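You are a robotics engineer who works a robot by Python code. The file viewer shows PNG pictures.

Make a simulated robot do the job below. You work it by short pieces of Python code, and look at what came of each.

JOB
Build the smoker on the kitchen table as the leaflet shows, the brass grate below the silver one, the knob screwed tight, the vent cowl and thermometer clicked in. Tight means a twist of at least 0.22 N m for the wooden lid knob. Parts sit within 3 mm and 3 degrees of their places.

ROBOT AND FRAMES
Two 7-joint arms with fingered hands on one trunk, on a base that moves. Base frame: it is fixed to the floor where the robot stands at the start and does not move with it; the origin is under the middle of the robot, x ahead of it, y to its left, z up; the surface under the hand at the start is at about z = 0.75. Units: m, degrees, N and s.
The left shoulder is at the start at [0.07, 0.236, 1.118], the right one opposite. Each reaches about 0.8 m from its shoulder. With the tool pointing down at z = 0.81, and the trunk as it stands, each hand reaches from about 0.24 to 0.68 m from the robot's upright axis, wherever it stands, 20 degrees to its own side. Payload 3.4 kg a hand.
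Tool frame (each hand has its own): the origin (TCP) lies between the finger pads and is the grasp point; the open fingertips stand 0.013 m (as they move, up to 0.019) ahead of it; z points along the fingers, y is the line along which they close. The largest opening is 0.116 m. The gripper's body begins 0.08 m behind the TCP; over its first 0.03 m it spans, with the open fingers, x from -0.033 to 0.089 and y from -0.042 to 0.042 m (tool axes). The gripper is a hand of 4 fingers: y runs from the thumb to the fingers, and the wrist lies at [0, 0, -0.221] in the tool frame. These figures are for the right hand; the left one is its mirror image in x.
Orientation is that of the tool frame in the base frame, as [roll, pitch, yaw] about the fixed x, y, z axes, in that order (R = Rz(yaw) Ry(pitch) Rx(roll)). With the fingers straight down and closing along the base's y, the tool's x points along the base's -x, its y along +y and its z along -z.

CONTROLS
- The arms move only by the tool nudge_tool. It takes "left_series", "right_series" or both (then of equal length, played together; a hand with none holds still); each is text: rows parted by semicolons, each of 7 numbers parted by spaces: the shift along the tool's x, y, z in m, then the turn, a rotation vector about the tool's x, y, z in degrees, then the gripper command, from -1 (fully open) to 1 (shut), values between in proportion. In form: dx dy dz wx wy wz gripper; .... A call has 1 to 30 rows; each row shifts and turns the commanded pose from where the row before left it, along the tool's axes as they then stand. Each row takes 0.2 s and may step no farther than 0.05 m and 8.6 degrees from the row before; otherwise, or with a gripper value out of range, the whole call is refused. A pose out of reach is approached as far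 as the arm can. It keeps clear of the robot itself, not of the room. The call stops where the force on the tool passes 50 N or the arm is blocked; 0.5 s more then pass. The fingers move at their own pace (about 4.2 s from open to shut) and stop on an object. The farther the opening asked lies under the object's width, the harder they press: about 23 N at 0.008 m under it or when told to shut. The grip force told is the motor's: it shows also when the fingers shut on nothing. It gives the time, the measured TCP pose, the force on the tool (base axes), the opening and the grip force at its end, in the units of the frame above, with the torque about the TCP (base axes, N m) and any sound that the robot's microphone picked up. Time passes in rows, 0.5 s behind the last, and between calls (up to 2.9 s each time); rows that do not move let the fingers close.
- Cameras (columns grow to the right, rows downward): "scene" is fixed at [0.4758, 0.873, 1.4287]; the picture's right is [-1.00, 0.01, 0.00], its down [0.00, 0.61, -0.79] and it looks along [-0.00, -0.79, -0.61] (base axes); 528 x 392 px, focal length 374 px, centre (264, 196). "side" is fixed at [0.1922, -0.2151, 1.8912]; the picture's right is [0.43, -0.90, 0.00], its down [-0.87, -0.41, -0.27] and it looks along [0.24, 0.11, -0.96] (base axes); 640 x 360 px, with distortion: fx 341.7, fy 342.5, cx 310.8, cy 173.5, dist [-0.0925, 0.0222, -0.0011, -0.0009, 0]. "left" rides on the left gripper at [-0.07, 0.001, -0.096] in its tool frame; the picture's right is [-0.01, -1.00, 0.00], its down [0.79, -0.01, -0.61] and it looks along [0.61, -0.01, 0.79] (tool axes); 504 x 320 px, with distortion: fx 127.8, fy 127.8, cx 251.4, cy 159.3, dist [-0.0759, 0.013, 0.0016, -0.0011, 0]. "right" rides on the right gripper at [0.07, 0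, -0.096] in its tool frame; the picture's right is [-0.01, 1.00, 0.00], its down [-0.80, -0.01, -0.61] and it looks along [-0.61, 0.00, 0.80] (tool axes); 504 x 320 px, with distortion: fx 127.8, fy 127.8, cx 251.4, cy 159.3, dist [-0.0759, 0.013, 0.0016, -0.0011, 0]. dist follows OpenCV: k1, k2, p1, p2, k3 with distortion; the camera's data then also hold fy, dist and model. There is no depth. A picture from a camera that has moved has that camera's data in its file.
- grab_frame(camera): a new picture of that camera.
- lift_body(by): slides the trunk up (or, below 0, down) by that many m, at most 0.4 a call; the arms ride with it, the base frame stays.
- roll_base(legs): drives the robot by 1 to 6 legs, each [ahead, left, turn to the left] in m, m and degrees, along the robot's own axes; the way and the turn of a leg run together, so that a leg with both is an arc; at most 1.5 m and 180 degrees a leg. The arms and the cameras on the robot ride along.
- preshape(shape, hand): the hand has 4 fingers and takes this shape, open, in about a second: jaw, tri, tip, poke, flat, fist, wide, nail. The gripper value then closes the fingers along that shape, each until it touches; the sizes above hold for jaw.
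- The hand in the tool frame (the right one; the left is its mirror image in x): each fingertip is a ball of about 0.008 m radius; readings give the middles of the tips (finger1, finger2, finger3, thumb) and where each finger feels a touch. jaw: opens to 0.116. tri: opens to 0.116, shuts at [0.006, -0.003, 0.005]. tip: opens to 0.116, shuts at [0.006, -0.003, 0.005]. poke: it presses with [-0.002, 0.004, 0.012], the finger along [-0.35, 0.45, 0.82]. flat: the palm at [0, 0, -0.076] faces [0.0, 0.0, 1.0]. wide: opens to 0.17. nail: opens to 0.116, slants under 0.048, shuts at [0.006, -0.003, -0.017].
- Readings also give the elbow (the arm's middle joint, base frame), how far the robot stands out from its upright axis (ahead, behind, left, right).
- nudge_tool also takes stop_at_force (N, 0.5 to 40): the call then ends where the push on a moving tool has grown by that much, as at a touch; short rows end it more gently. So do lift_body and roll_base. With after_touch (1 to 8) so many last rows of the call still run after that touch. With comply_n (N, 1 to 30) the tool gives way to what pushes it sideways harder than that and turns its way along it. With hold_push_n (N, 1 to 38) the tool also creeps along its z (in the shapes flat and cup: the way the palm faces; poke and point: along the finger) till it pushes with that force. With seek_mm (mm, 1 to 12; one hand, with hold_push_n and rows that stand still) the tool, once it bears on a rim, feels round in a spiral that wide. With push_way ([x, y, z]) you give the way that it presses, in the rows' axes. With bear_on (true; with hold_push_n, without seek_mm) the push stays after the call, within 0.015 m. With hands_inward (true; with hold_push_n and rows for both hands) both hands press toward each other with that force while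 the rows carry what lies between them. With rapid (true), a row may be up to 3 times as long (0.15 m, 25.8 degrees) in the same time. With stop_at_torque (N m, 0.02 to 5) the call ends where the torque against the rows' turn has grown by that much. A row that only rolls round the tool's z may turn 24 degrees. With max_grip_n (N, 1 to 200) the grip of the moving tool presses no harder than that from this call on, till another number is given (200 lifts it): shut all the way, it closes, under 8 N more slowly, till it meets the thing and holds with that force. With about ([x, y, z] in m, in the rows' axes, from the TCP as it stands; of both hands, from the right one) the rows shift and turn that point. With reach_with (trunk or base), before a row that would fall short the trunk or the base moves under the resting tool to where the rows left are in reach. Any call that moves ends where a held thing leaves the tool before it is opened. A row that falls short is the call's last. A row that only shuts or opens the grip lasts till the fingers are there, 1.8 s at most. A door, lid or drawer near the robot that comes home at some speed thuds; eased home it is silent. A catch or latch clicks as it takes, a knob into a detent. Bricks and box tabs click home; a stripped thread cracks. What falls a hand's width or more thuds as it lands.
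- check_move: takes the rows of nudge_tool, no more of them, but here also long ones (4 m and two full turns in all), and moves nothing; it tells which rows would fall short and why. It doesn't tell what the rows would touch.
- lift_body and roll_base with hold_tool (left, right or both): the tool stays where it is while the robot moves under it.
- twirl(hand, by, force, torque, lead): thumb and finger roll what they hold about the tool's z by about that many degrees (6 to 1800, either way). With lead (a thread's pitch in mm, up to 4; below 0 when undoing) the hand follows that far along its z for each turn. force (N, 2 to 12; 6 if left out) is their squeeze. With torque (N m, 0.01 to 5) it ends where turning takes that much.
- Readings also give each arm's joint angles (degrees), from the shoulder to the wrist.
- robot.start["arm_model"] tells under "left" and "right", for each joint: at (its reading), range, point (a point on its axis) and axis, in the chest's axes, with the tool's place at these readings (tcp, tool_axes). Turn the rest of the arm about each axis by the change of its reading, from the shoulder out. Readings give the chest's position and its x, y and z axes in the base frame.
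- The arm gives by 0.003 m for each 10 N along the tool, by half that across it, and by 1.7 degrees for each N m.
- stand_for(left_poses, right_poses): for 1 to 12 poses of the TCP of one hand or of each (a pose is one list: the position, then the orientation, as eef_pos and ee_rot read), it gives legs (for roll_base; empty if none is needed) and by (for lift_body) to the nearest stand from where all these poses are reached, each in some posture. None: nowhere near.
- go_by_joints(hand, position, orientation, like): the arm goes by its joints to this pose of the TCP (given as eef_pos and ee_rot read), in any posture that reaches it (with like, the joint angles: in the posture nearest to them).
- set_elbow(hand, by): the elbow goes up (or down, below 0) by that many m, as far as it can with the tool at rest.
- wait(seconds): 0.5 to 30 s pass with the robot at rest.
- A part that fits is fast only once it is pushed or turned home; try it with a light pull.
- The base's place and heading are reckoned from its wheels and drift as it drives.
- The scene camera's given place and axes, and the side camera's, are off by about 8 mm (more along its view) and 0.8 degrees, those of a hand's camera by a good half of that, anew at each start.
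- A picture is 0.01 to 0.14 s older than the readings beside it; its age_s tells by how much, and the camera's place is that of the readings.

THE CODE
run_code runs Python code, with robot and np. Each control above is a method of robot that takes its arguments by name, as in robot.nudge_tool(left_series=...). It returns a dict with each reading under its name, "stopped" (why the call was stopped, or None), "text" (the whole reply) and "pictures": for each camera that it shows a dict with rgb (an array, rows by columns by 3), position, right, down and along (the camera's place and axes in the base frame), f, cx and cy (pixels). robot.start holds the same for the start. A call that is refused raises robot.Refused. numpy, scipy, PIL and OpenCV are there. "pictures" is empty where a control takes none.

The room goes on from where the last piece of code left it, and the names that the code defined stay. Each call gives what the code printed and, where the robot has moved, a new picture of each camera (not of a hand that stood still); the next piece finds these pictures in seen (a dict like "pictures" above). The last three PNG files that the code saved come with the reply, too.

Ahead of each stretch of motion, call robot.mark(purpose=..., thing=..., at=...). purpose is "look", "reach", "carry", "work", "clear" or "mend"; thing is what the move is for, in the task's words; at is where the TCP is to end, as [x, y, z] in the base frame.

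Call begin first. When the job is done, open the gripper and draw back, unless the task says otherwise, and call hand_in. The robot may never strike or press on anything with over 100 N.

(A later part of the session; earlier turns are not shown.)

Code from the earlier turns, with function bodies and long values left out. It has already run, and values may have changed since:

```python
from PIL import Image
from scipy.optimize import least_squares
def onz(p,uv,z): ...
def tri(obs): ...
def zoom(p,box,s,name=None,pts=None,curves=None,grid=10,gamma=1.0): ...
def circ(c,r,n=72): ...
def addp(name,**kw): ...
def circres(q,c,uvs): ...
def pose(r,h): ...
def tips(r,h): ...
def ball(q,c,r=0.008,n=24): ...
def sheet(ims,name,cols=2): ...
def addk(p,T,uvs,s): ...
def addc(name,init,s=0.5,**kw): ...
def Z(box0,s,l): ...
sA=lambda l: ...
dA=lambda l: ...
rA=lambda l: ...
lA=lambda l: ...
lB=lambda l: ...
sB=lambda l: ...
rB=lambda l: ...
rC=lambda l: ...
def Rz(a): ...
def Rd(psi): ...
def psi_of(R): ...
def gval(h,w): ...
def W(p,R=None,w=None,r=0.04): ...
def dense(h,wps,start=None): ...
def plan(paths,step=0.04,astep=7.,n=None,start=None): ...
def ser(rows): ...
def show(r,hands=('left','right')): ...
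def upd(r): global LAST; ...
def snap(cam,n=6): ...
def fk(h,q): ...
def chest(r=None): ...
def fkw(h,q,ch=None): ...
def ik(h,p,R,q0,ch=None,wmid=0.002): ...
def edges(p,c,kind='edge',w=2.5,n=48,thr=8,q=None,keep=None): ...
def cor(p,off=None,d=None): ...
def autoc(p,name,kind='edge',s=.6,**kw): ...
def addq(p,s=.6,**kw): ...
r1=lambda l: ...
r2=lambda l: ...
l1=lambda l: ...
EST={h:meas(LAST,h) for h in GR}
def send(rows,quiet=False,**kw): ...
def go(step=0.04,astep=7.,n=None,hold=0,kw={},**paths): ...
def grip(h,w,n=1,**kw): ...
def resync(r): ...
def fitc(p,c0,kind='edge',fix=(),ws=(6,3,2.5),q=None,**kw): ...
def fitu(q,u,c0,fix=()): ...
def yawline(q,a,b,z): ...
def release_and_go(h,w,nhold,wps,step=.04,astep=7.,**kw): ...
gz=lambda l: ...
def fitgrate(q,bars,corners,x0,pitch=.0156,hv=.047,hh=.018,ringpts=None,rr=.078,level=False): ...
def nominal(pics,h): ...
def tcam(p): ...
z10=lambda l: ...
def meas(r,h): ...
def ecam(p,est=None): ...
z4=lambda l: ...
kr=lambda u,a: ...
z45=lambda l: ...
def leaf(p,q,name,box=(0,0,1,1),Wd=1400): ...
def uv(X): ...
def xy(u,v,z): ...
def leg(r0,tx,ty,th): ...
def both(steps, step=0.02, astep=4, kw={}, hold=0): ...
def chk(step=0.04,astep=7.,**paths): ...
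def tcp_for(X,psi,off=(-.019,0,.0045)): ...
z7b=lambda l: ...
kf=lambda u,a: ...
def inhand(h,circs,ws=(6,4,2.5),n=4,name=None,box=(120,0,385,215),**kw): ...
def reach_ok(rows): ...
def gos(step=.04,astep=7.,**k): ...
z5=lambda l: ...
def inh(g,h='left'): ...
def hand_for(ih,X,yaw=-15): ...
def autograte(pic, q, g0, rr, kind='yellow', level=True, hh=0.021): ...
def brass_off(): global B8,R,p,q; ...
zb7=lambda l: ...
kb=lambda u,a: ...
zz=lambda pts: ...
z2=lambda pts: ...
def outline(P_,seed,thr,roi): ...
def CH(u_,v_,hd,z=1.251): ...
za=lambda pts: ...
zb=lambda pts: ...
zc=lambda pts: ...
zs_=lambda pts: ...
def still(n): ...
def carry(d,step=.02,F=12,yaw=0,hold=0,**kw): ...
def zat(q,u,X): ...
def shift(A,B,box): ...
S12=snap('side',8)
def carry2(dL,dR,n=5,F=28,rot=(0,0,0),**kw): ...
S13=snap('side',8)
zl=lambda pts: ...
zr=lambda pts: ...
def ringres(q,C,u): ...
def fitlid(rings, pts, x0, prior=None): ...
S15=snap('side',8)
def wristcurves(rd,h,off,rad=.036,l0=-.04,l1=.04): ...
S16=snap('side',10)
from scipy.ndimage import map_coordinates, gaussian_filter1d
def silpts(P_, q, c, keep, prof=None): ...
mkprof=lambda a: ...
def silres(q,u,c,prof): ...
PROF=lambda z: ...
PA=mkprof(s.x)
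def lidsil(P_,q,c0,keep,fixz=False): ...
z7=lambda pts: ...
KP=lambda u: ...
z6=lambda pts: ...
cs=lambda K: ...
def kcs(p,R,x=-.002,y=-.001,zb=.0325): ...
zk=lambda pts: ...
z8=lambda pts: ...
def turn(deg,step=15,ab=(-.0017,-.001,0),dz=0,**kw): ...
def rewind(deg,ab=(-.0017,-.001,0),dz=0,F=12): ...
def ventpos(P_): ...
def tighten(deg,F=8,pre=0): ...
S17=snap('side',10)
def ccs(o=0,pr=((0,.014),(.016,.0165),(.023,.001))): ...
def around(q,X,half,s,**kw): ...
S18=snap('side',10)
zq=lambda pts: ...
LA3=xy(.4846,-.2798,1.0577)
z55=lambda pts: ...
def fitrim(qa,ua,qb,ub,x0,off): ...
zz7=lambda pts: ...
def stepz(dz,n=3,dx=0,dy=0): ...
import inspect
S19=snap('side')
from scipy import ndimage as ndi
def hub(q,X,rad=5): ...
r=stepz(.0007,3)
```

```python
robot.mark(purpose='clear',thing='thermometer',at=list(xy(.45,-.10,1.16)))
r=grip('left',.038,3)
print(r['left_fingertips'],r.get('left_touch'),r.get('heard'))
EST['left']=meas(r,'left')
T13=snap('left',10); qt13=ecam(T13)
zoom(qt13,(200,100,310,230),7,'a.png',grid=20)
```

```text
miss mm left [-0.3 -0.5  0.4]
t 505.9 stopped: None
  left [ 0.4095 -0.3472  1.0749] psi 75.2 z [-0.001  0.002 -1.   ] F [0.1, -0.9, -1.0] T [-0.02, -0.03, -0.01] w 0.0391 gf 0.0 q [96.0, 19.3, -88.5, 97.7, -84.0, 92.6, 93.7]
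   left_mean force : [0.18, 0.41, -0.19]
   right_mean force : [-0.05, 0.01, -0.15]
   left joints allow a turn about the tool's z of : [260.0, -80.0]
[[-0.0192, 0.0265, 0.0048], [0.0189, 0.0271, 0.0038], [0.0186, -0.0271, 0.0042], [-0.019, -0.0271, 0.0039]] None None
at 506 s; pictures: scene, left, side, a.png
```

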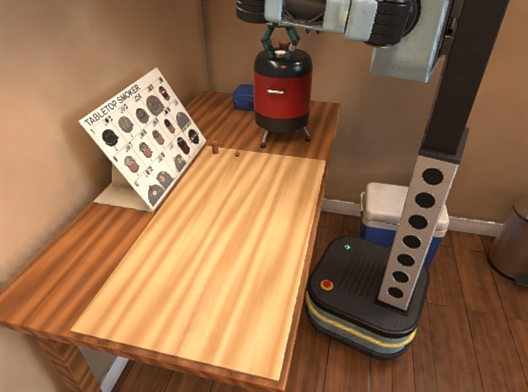

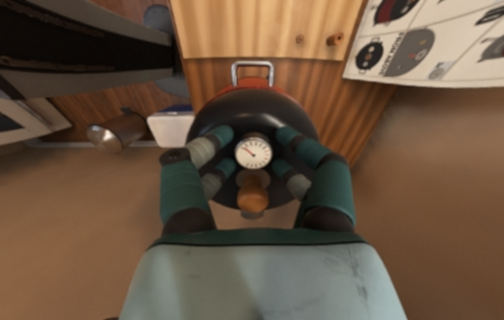

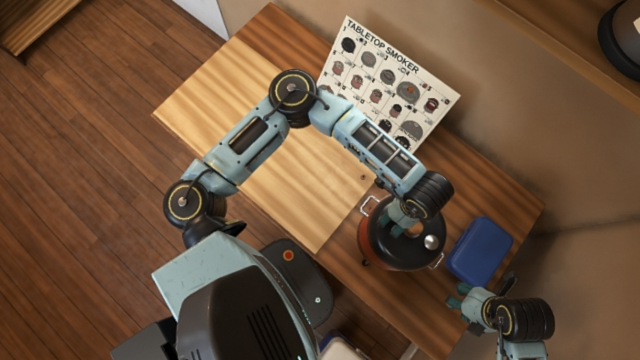

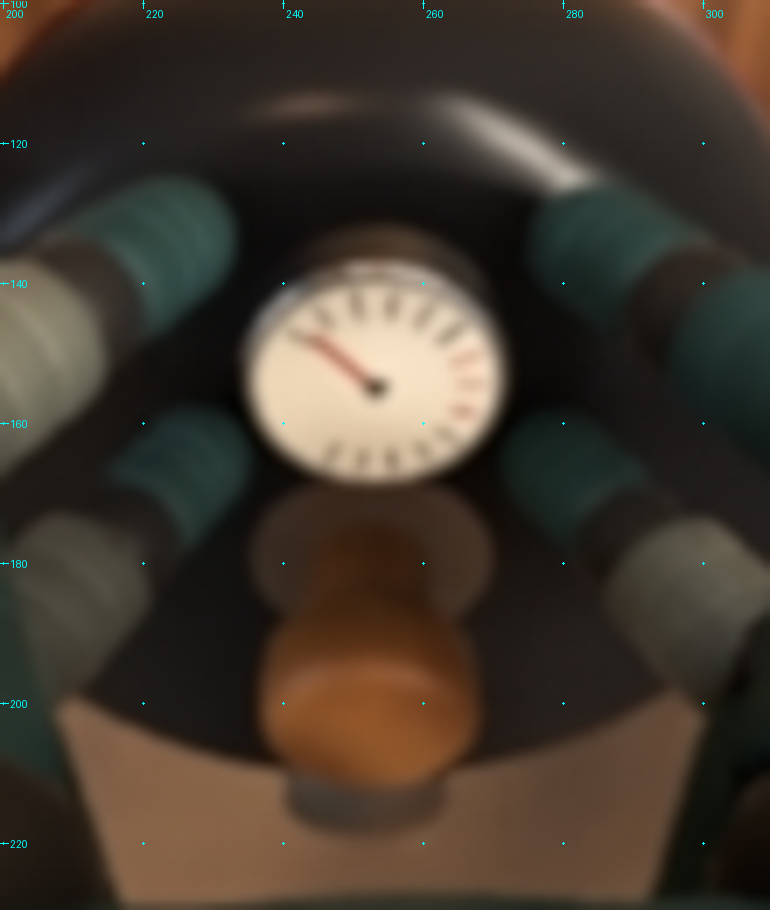

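```python
p0=EST['left'][0].copy(); pr0=EST['right'][0].copy()
robot.mark(purpose='clear',thing='smoker',at=list(xy(.47,-.07,1.16)))
r=gos(left=[W(p0+[0,0,.05],75,.038,r=.005),W(p0+[0,0,.085],75,.10,r=.03),W(xy(.47,-.07,1.16),75,.10)],right=[W(pr0+[0,0,.07],165,.07)],hold=1)
print(r.get('heard'))
F1=snap('left',12); qf1=ecam(F1); FR=snap('right',12); qfr=ecam(FR); S20=snap('side',12); SC20=snap('scene',16)
zoom(qf1,(195,135,315,235),8,'a.png',grid=0,gamma=.8)
zoom(cor(S20),(355,185,455,280),9,'b.png',grid=20)
zoom(SC20,(240,30,325,155),8,'c.png',grid=0,gamma=.8)
for S_ in (S16,S18,S19):
    print([np.round(shift(S_,S20,b),2) for b in [(356,192,380,220),(425,248,448,272),(385,186,425,200)]])
```

```text
miss mm left [-0.5  2.4 -0.8]
  miss mm right [ 0.1  0.5 -0.5]
t 508.1 stopped: None
  left [ 0.4357 -0.1866  1.1588] psi 75.1 z [-0.    -0.002 -1.   ] F [1.2, 0.3, 0.2] T [0.0, -0.01, 0.0] w 0.1003 gf 0.1 q [102.4, 51.2, -77.7, 121.5, -71.5, 104.1, 88.6]
  right [ 0.2804 -0.5566  1.1698] psi 165.0 z [ 0.     0.002 -1.   ] F [0.1, 0.1, 0.3] T [0.03, 0.06, 0.0] w 0.0707 gf 0.0 q [99.6, 58.9, -75.3, 111.2, -76.6, 109.2, -49.7]
   left joints allow a turn about the tool's z of : [260.0, -90.0]
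   right joints allow a turn about the tool's z of : [220.0, -120.0]
None
[array([0.  , 0.  , 0.86]), array([-0.1 ,  0.3 ,  0.95]), array([0.4 , 0.3 , 0.97])]
[array([0. , 0. , 0.9]), array([-0.1 ,  0.3 ,  0.95]), array([ 0.4 , -0.2 ,  0.99])]
[array([0.  , 0.  , 0.99]), array([ 0.1 , -0.1 ,  0.99]), array([0.2 , 0.  , 0.98])]
at 508 s; pictures: scene, right, left, side, a.png, b.png, c.png
```

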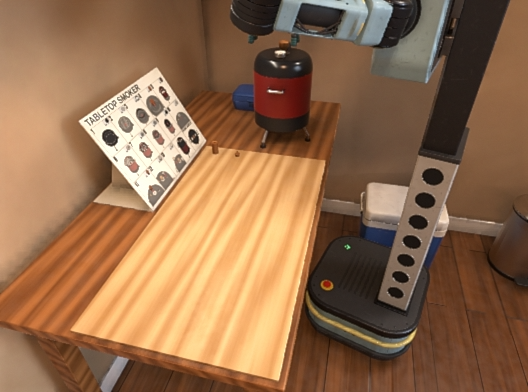

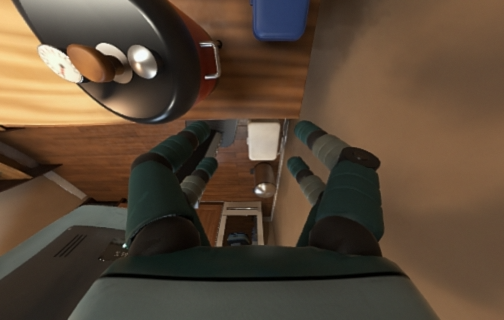

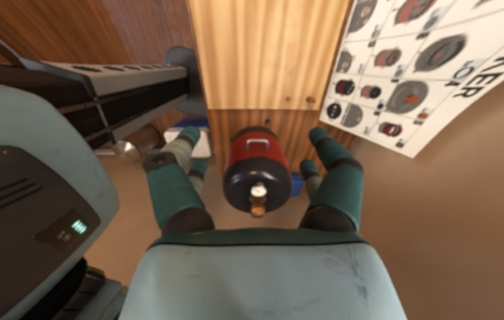

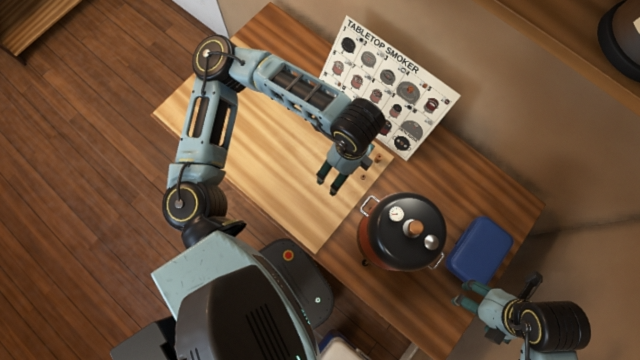

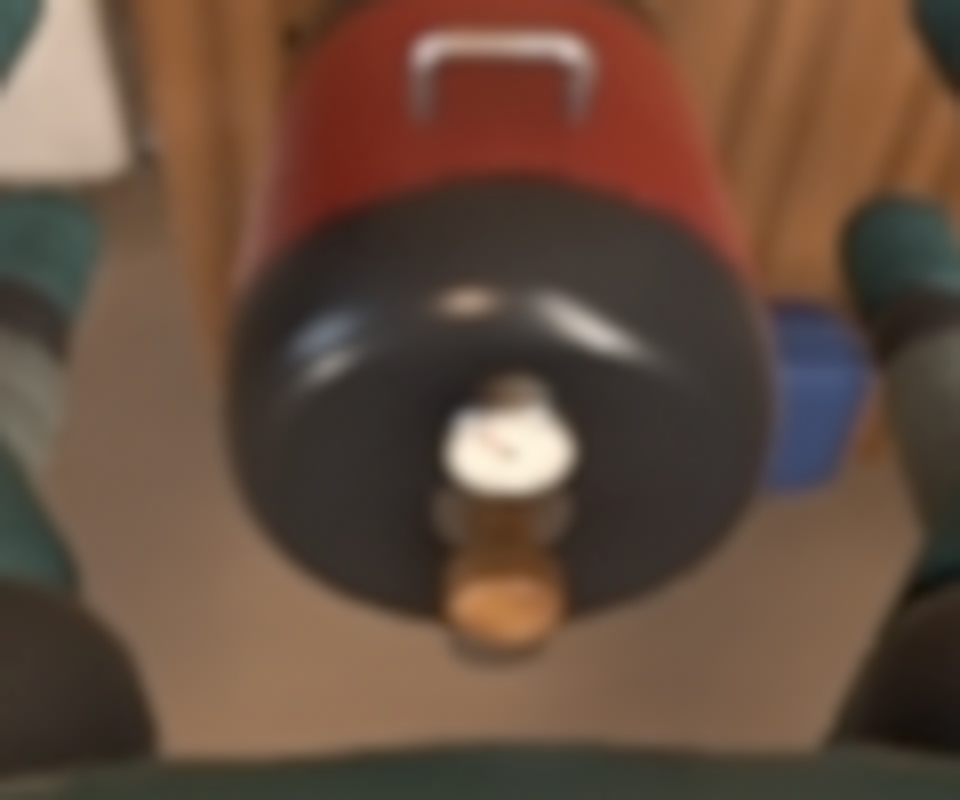

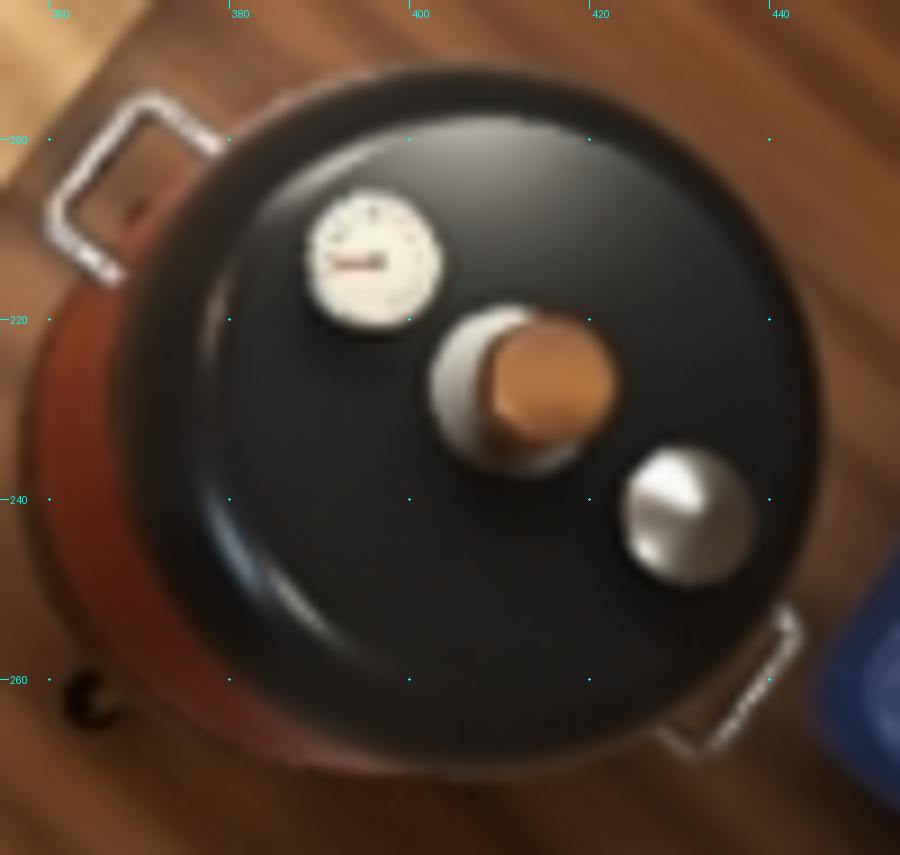

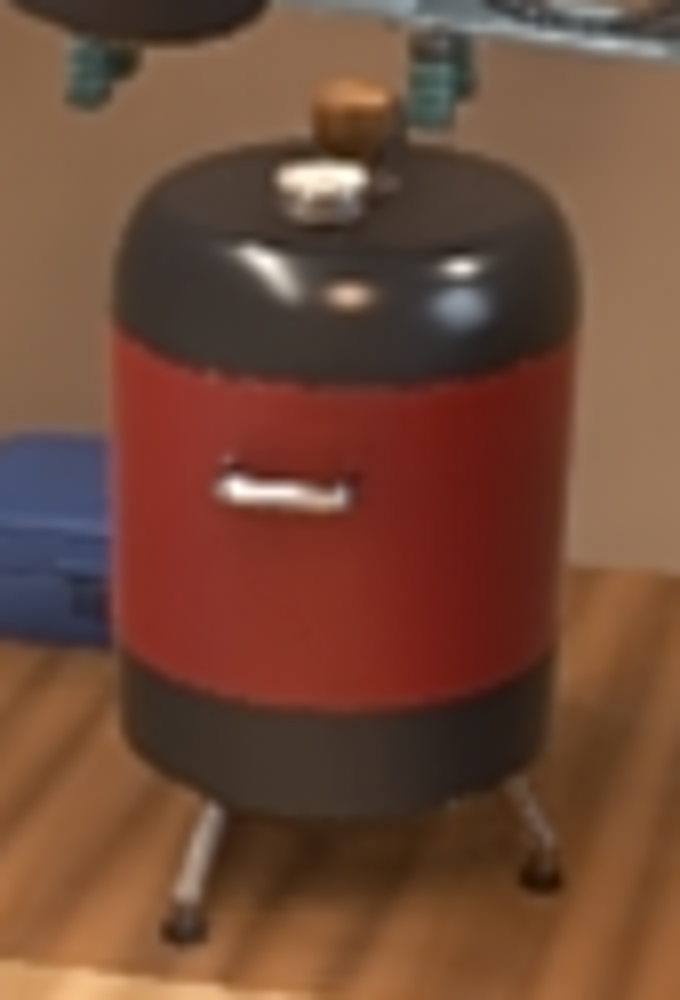

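```python
for nm,S_ in (('S17',S17),('S18',S18),('S19',S19)):
    print(nm,'knob',shift(S_,S20,(400,215,426,238)),'lidedge',shift(S_,S20,(425,198,448,232)))
print('S16 lid',shift(S16,S20,(405,188,448,232)),'cowl',shift(S19,S20,(421,232,441,252)))
q=cor(S20); hd=hub(q,xy(.485,-.228,1.077),3); 
def cen(p,box,th):
    g=p['rgb'][box[1]:box[3],box[0]:box[2]].astype(float).mean(2); m=g>th; yy,xx=np.nonzero(ndi.binary_fill_holes(m)); return np.array([xx.mean()+box[0],yy.mean()+box[1]]),m.sum()
d_,n1=cen(S20,(386,203,405,222),170); c_,n2=cen(S20,(422,233,441,252),50); g_,n3=cen(S19,(388,208,402,221),120)
D=onz(q,[d_],1.076)[0]; Cw=onz(q,[c_],1.076)[0]; Gm=onz(q,[g_],1.0645)[0]
print('dial',uv(D),'cowl',uv(Cw),'grommet before',uv(Gm),'line deg',np.degrees(np.arctan2(*(D-Cw)[[1,0]])),'dist',np.linalg.norm(D-Cw))
zoom(qfr,(20,0,240,135),6,'a.png',curves=[circ(xy(.485,-.2283,1.0755),.018,30),circ(xy(.4848,-.2803,1.0587),.02,30),circ(xy(.4848,-.3323,1.0577),.012,20)],grid=0,gamma=.7)
```

```text
S17 knob (np.float64(-5.6), np.float64(-0.7000000000000002), 0.13380728662014008) lidedge (np.float64(-8.0), np.float64(3.1999999999999993), 0.31706440448760986)
S18 knob (np.float64(0.8000000000000007), np.float64(-0.20000000000000018), 0.8804556131362915) lidedge (np.float64(0.5999999999999996), np.float64(-0.09999999999999964), 0.9973613023757935)
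S19 knob (np.float64(0.5), np.float64(0.0), 0.8833258748054504) lidedge (np.float64(0.1999999999999993), np.float64(-0.20000000000000018), 0.9839284420013428)
S16 lid (np.float64(0.8000000000000007), np.float64(0.3000000000000007), 0.6653549075126648) cowl (np.float64(0.40000000000000036), np.float64(-0.09999999999999964), 0.9940783381462097)
dial [[ 0.4763 -0.2346  1.076 ]] cowl [[ 0.4753 -0.3374  1.076 ]] grommet before [[ 0.4759 -0.235   1.0645]] line deg 74.41329319702896 dist 0.1027891348946234
at 508 s; pictures: a.png
```

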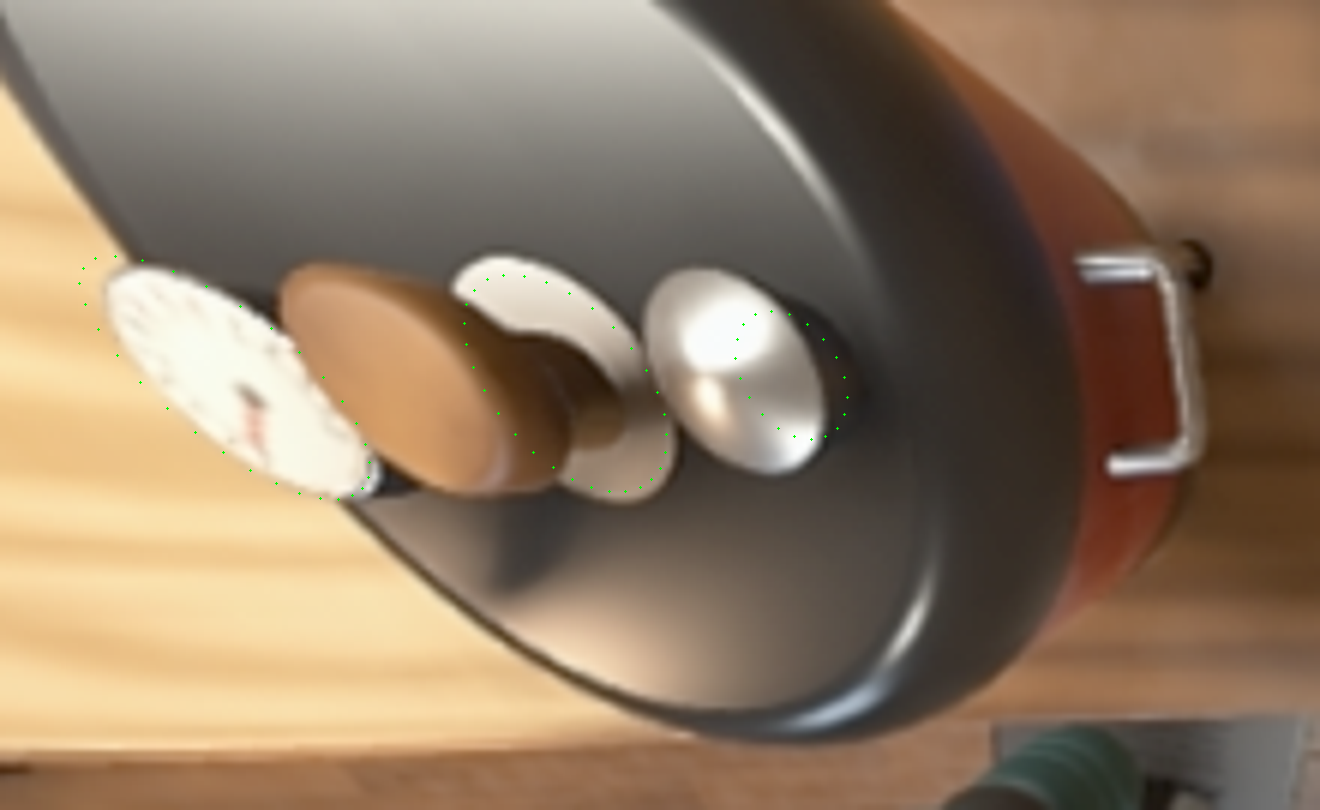

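```python
for k,v in list(globals().items()):
    if isinstance(v,np.ndarray) and v.ndim==1 and 2<=len(v)<=5 and v.dtype.kind=='f' and np.linalg.norm(v[:2]-LA3[:2])<.02:
        print(k,v,uv(np.r_[v[:2],0])[0,:2])
w=Image.new('RGB',(1500,1000))
for i,S_ in enumerate([S12,S13,S15,S16,S18,S20]): w.paste(zoom(S_,(355,180,455,280),5,None,grid=0,gamma=.7),(500*(i%3),500*(i//3)))
w.save('a.png')
```

```text
k [ 0.3954 -0.3991  1.062   0.0221] [ 0.4852 -0.2832]
BA [ 0.3912 -0.3963] [ 0.4804 -0.2815]
T [ 0.3973 -0.398   1.1077] [ 0.4868 -0.2816]
BOWL [ 0.3842 -0.3995] [ 0.4745 -0.2864]
cb [ 0.3884 -0.3945  1.0085  0.1   ] [ 0.4773 -0.2805]
cl [ 0.3872 -0.3962  0.8235  0.081 ] [ 0.4765 -0.2825]
cgr [ 0.3815 -0.4032  0.8263  0.078 ] [ 0.4728 -0.2907]
cr_ [ 0.3847 -0.3957  0.8682  0.0666] [ 0.474  -0.2826]
ctr [ 0.3851 -0.3976] [ 0.4748 -0.2844]
cc [ 0.3904 -0.3968  0.9366  0.0955] [ 0.4798 -0.2822]
ci [ 0.3863 -0.3977  0.828   0.0709] [ 0.476  -0.2842]
bc [ 0.386  -0.3995  0.    ] [ 0.4762 -0.286 ]
gc [ 0.3919 -0.3965  0.937 ] [ 0.4812 -0.2815]
cb2 [ 0.385  -0.3974  0.8727  0.1   ] [ 0.4748 -0.2842]
cr2 [ 0.3846 -0.3982  0.8754  0.0666] [ 0.4746 -0.2851]
cu [ 0.385  -0.3982  0.8803  0.026 ] [ 0.475 -0.285]
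cu2 [ 0.3848 -0.3941  0.875   0.0277] [ 0.4737 -0.281 ]
BC [ 0.3855 -0.3978] [ 0.4753 -0.2845]
SC [ 0.3905 -0.396 ] [ 0.4797 -0.2814]
tp [ 0.3956 -0.3957  1.0577  0.075 ] [ 0.4846 -0.2798]
s_ [ 0.3811 -0.4019  1.103 ] [ 0.4722 -0.2896]
G [ 0.3906 -0.3968  0.9928] [ 0.48   -0.2822]
BA3 [ 0.3968 -0.395   0.    ] [ 0.4855 -0.2788]
C_ [ 0.3915 -0.396   0.    ] [ 0.4807 -0.2812]
mid [ 0.3945 -0.3995  1.0605] [ 0.4845 -0.2838]
LP [ 0.3945 -0.3995  1.046 ] [ 0.4845 -0.2838]
STUD [ 0.3962 -0.396   1.0577] [ 0.4852 -0.28  ]
cw [ 0.3947 -0.3964  1.0905  0.0228] [ 0.4839 -0.2807]
st [ 0.3949 -0.3979  1.072   0.0022] [ 0.4844 -0.2821]
w_ [ 0.3942 -0.4004  1.078   0.022 ] [ 0.4844 -0.2847]
h_ [ 0.3943 -0.4005  1.078   0.004 ] [ 0.4845 -0.2848]
SR [ 0.3949 -0.3979  1.059 ] [ 0.4844 -0.2821]
ct [ 0.3956 -0.3952  1.0591  0.075 ] [ 0.4844 -0.2793]
LA3 [ 0.3957 -0.3957  1.0577] [ 0.4846 -0.2798]
kn [ 0.3958 -0.397   1.091   0.0178] [ 0.4851 -0.281 ]
wa [ 0.3966 -0.396   1.0605  0.0227] [ 0.4856 -0.2798]
c5 [ 0.3959 -0.3967  1.091   0.0172] [ 0.4851 -0.2808]
c6 [ 0.3951 -0.3975  1.091   0.0176] [ 0.4845 -0.2817]
at 508 s; pictures: a.png
```

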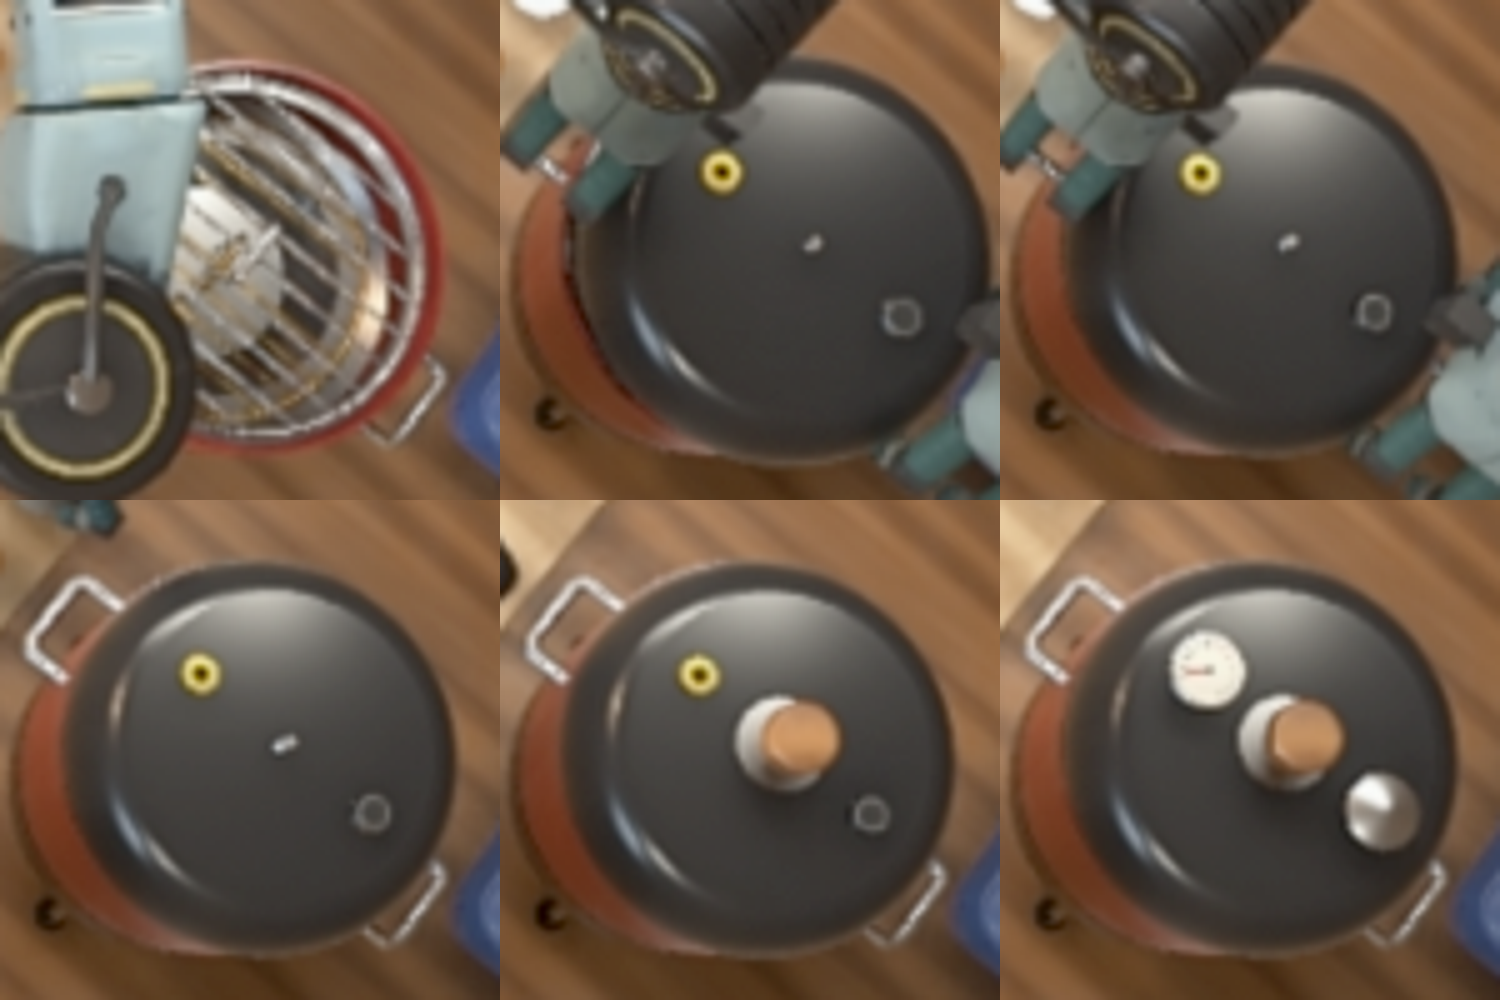

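```python
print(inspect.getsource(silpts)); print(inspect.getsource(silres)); print(PA)
def radial(S_,c,angs,r0,w=3):
    im=S_['rgb'].astype(float); out=[]
    for a,rr in zip(angs,np.broadcast_to(r0,len(angs))):
        s=np.arange(rr-w-2,rr+w+2,.05); x=c[0]+s*np.cos(a); y=c[1]+s*np.sin(a)
        pr=map_coordinates(im.mean(2),[y,x],order=3); g=np.abs(gaussian_filter1d(pr,12,order=1)); g[np.abs(s-rr)>w]=0
        m=g>.6*g.max(); out.append((s[m]*g[m]).sum()/g[m].sum())
    return np.array(out)
angs=np.radians(np.r_[-100:25:5,60:100:5]); cc_=(406.5,231.3)
R0=radial(S16,cc_,angs,39.3,2.5)
for nm,S_ in (('S18',S18),('S19',S19),('S20',S20)):
    d=radial(S_,cc_,angs,R0,1.8)-R0; A=np.c_[np.cos(angs),np.sin(angs)]
    s=least_squares(lambda x:A@x-d,[0,0],loss='soft_l1',f_scale=.1); print(nm,s.x,np.median(np.abs(s.fun)))
q=cor(S12)
cb_=np.r_[xy(.4755,-.286,1.0085),.1]
cbf,u,e=fitc(S12,cb_,fix=(2,),q=q,ws=(2.5,2,1.5),keep=lambda u,a:u[0]>396); print('rim',uv(cbf[:3]),cbf[3],e,len(u))
zoom(q,(385,185,455,280),10,'a.png',curves=[circ(cbf[:3],cbf[3])],grid=0)
```

```text
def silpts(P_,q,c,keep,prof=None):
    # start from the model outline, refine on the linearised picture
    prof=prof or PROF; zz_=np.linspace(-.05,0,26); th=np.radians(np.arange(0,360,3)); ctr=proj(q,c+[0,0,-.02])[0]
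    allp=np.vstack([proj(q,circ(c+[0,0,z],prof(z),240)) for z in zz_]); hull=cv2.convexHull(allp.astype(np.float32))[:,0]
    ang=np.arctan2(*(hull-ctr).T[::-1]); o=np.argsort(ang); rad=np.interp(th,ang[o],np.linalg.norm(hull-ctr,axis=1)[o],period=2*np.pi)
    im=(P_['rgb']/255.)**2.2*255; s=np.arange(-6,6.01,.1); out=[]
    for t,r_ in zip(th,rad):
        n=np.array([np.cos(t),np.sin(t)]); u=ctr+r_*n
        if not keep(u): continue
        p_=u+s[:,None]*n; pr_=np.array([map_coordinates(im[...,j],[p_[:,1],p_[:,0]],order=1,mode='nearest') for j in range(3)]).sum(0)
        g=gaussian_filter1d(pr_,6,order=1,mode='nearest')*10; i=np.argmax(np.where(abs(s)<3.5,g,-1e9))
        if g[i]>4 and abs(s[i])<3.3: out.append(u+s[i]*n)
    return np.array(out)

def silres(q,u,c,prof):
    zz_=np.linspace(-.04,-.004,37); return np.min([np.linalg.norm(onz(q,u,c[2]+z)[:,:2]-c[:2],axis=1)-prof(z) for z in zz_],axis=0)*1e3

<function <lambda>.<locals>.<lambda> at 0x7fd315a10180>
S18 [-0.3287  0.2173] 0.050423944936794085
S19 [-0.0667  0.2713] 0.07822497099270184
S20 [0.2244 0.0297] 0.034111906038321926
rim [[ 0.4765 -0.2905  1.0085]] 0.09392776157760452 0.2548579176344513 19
at 508 s; pictures: a.png
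```

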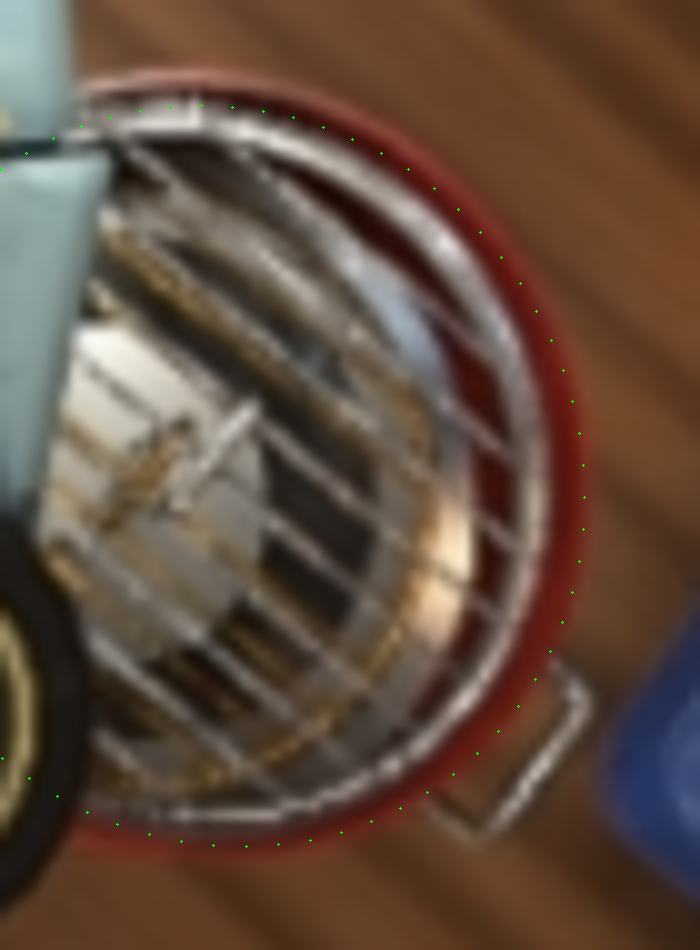

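```python
s0=robot.start['pictures']
w=Image.new('RGB',(1280,752))
w.paste(Image.fromarray(s0['scene']['rgb']),(0,0)); w.paste(Image.fromarray(SC20['rgb']),(640,0))
w.paste(Image.fromarray(s0['side']['rgb']),(0,392)); w.paste(Image.fromarray(S20['rgb']),(640,392)); w.save('a.png')
print('leaflet',shift(s0['scene'],SC20,(85,90,150,170)),'blue box',shift(s0['side'],S20,(465,212,515,262)),'bin',shift(s0['scene'],SC20,(488,200,518,270)),'mat',shift(s0['side'],S20,(148,95,180,135)))
```

```text
leaflet (np.float64(0.0), np.float64(0.0), 0.9976329803466797) blue box (np.float64(-0.7999999999999998), np.float64(-0.20000000000000018), 0.4262888431549072) bin (np.float64(0.09999999999999964), np.float64(0.1999999999999993), 0.7677322030067444) mat (np.float64(6.6), np.float64(8.0), 0.6307273507118225)
at 508 s; pictures: a.png
```

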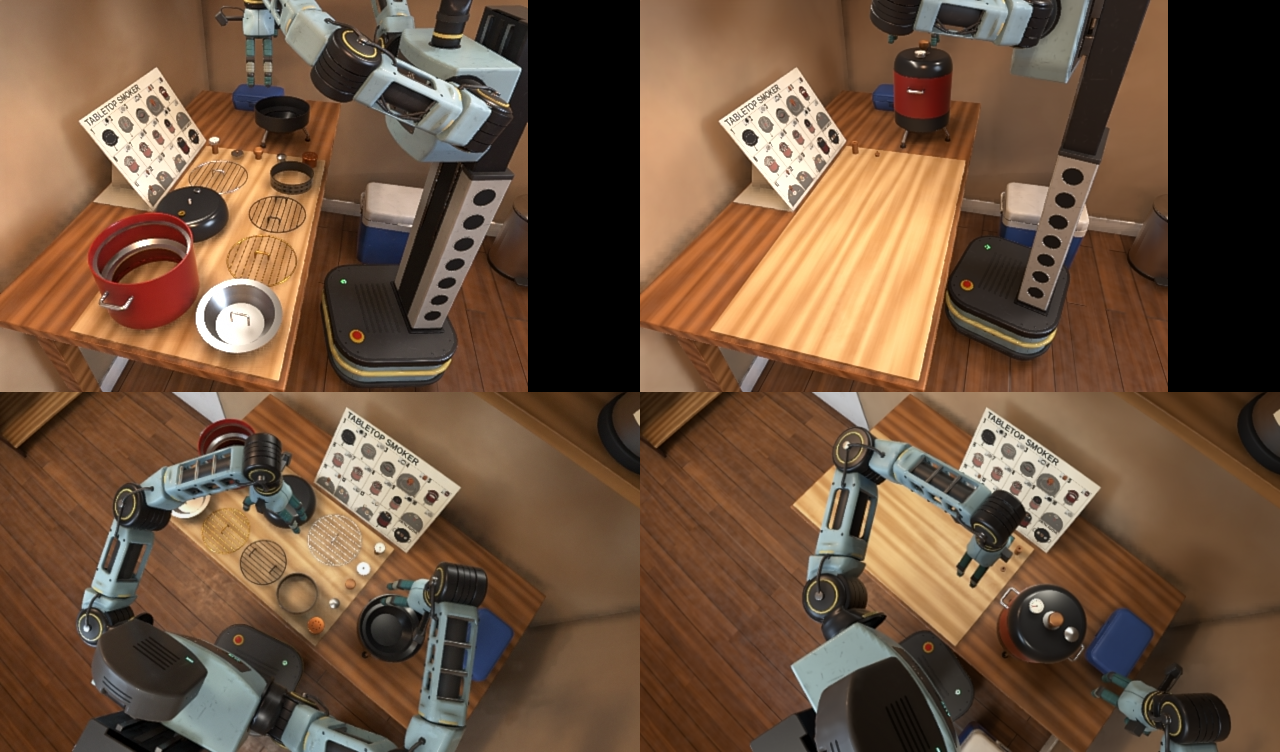

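Request:
hand_in()

```text
Handed in.
```

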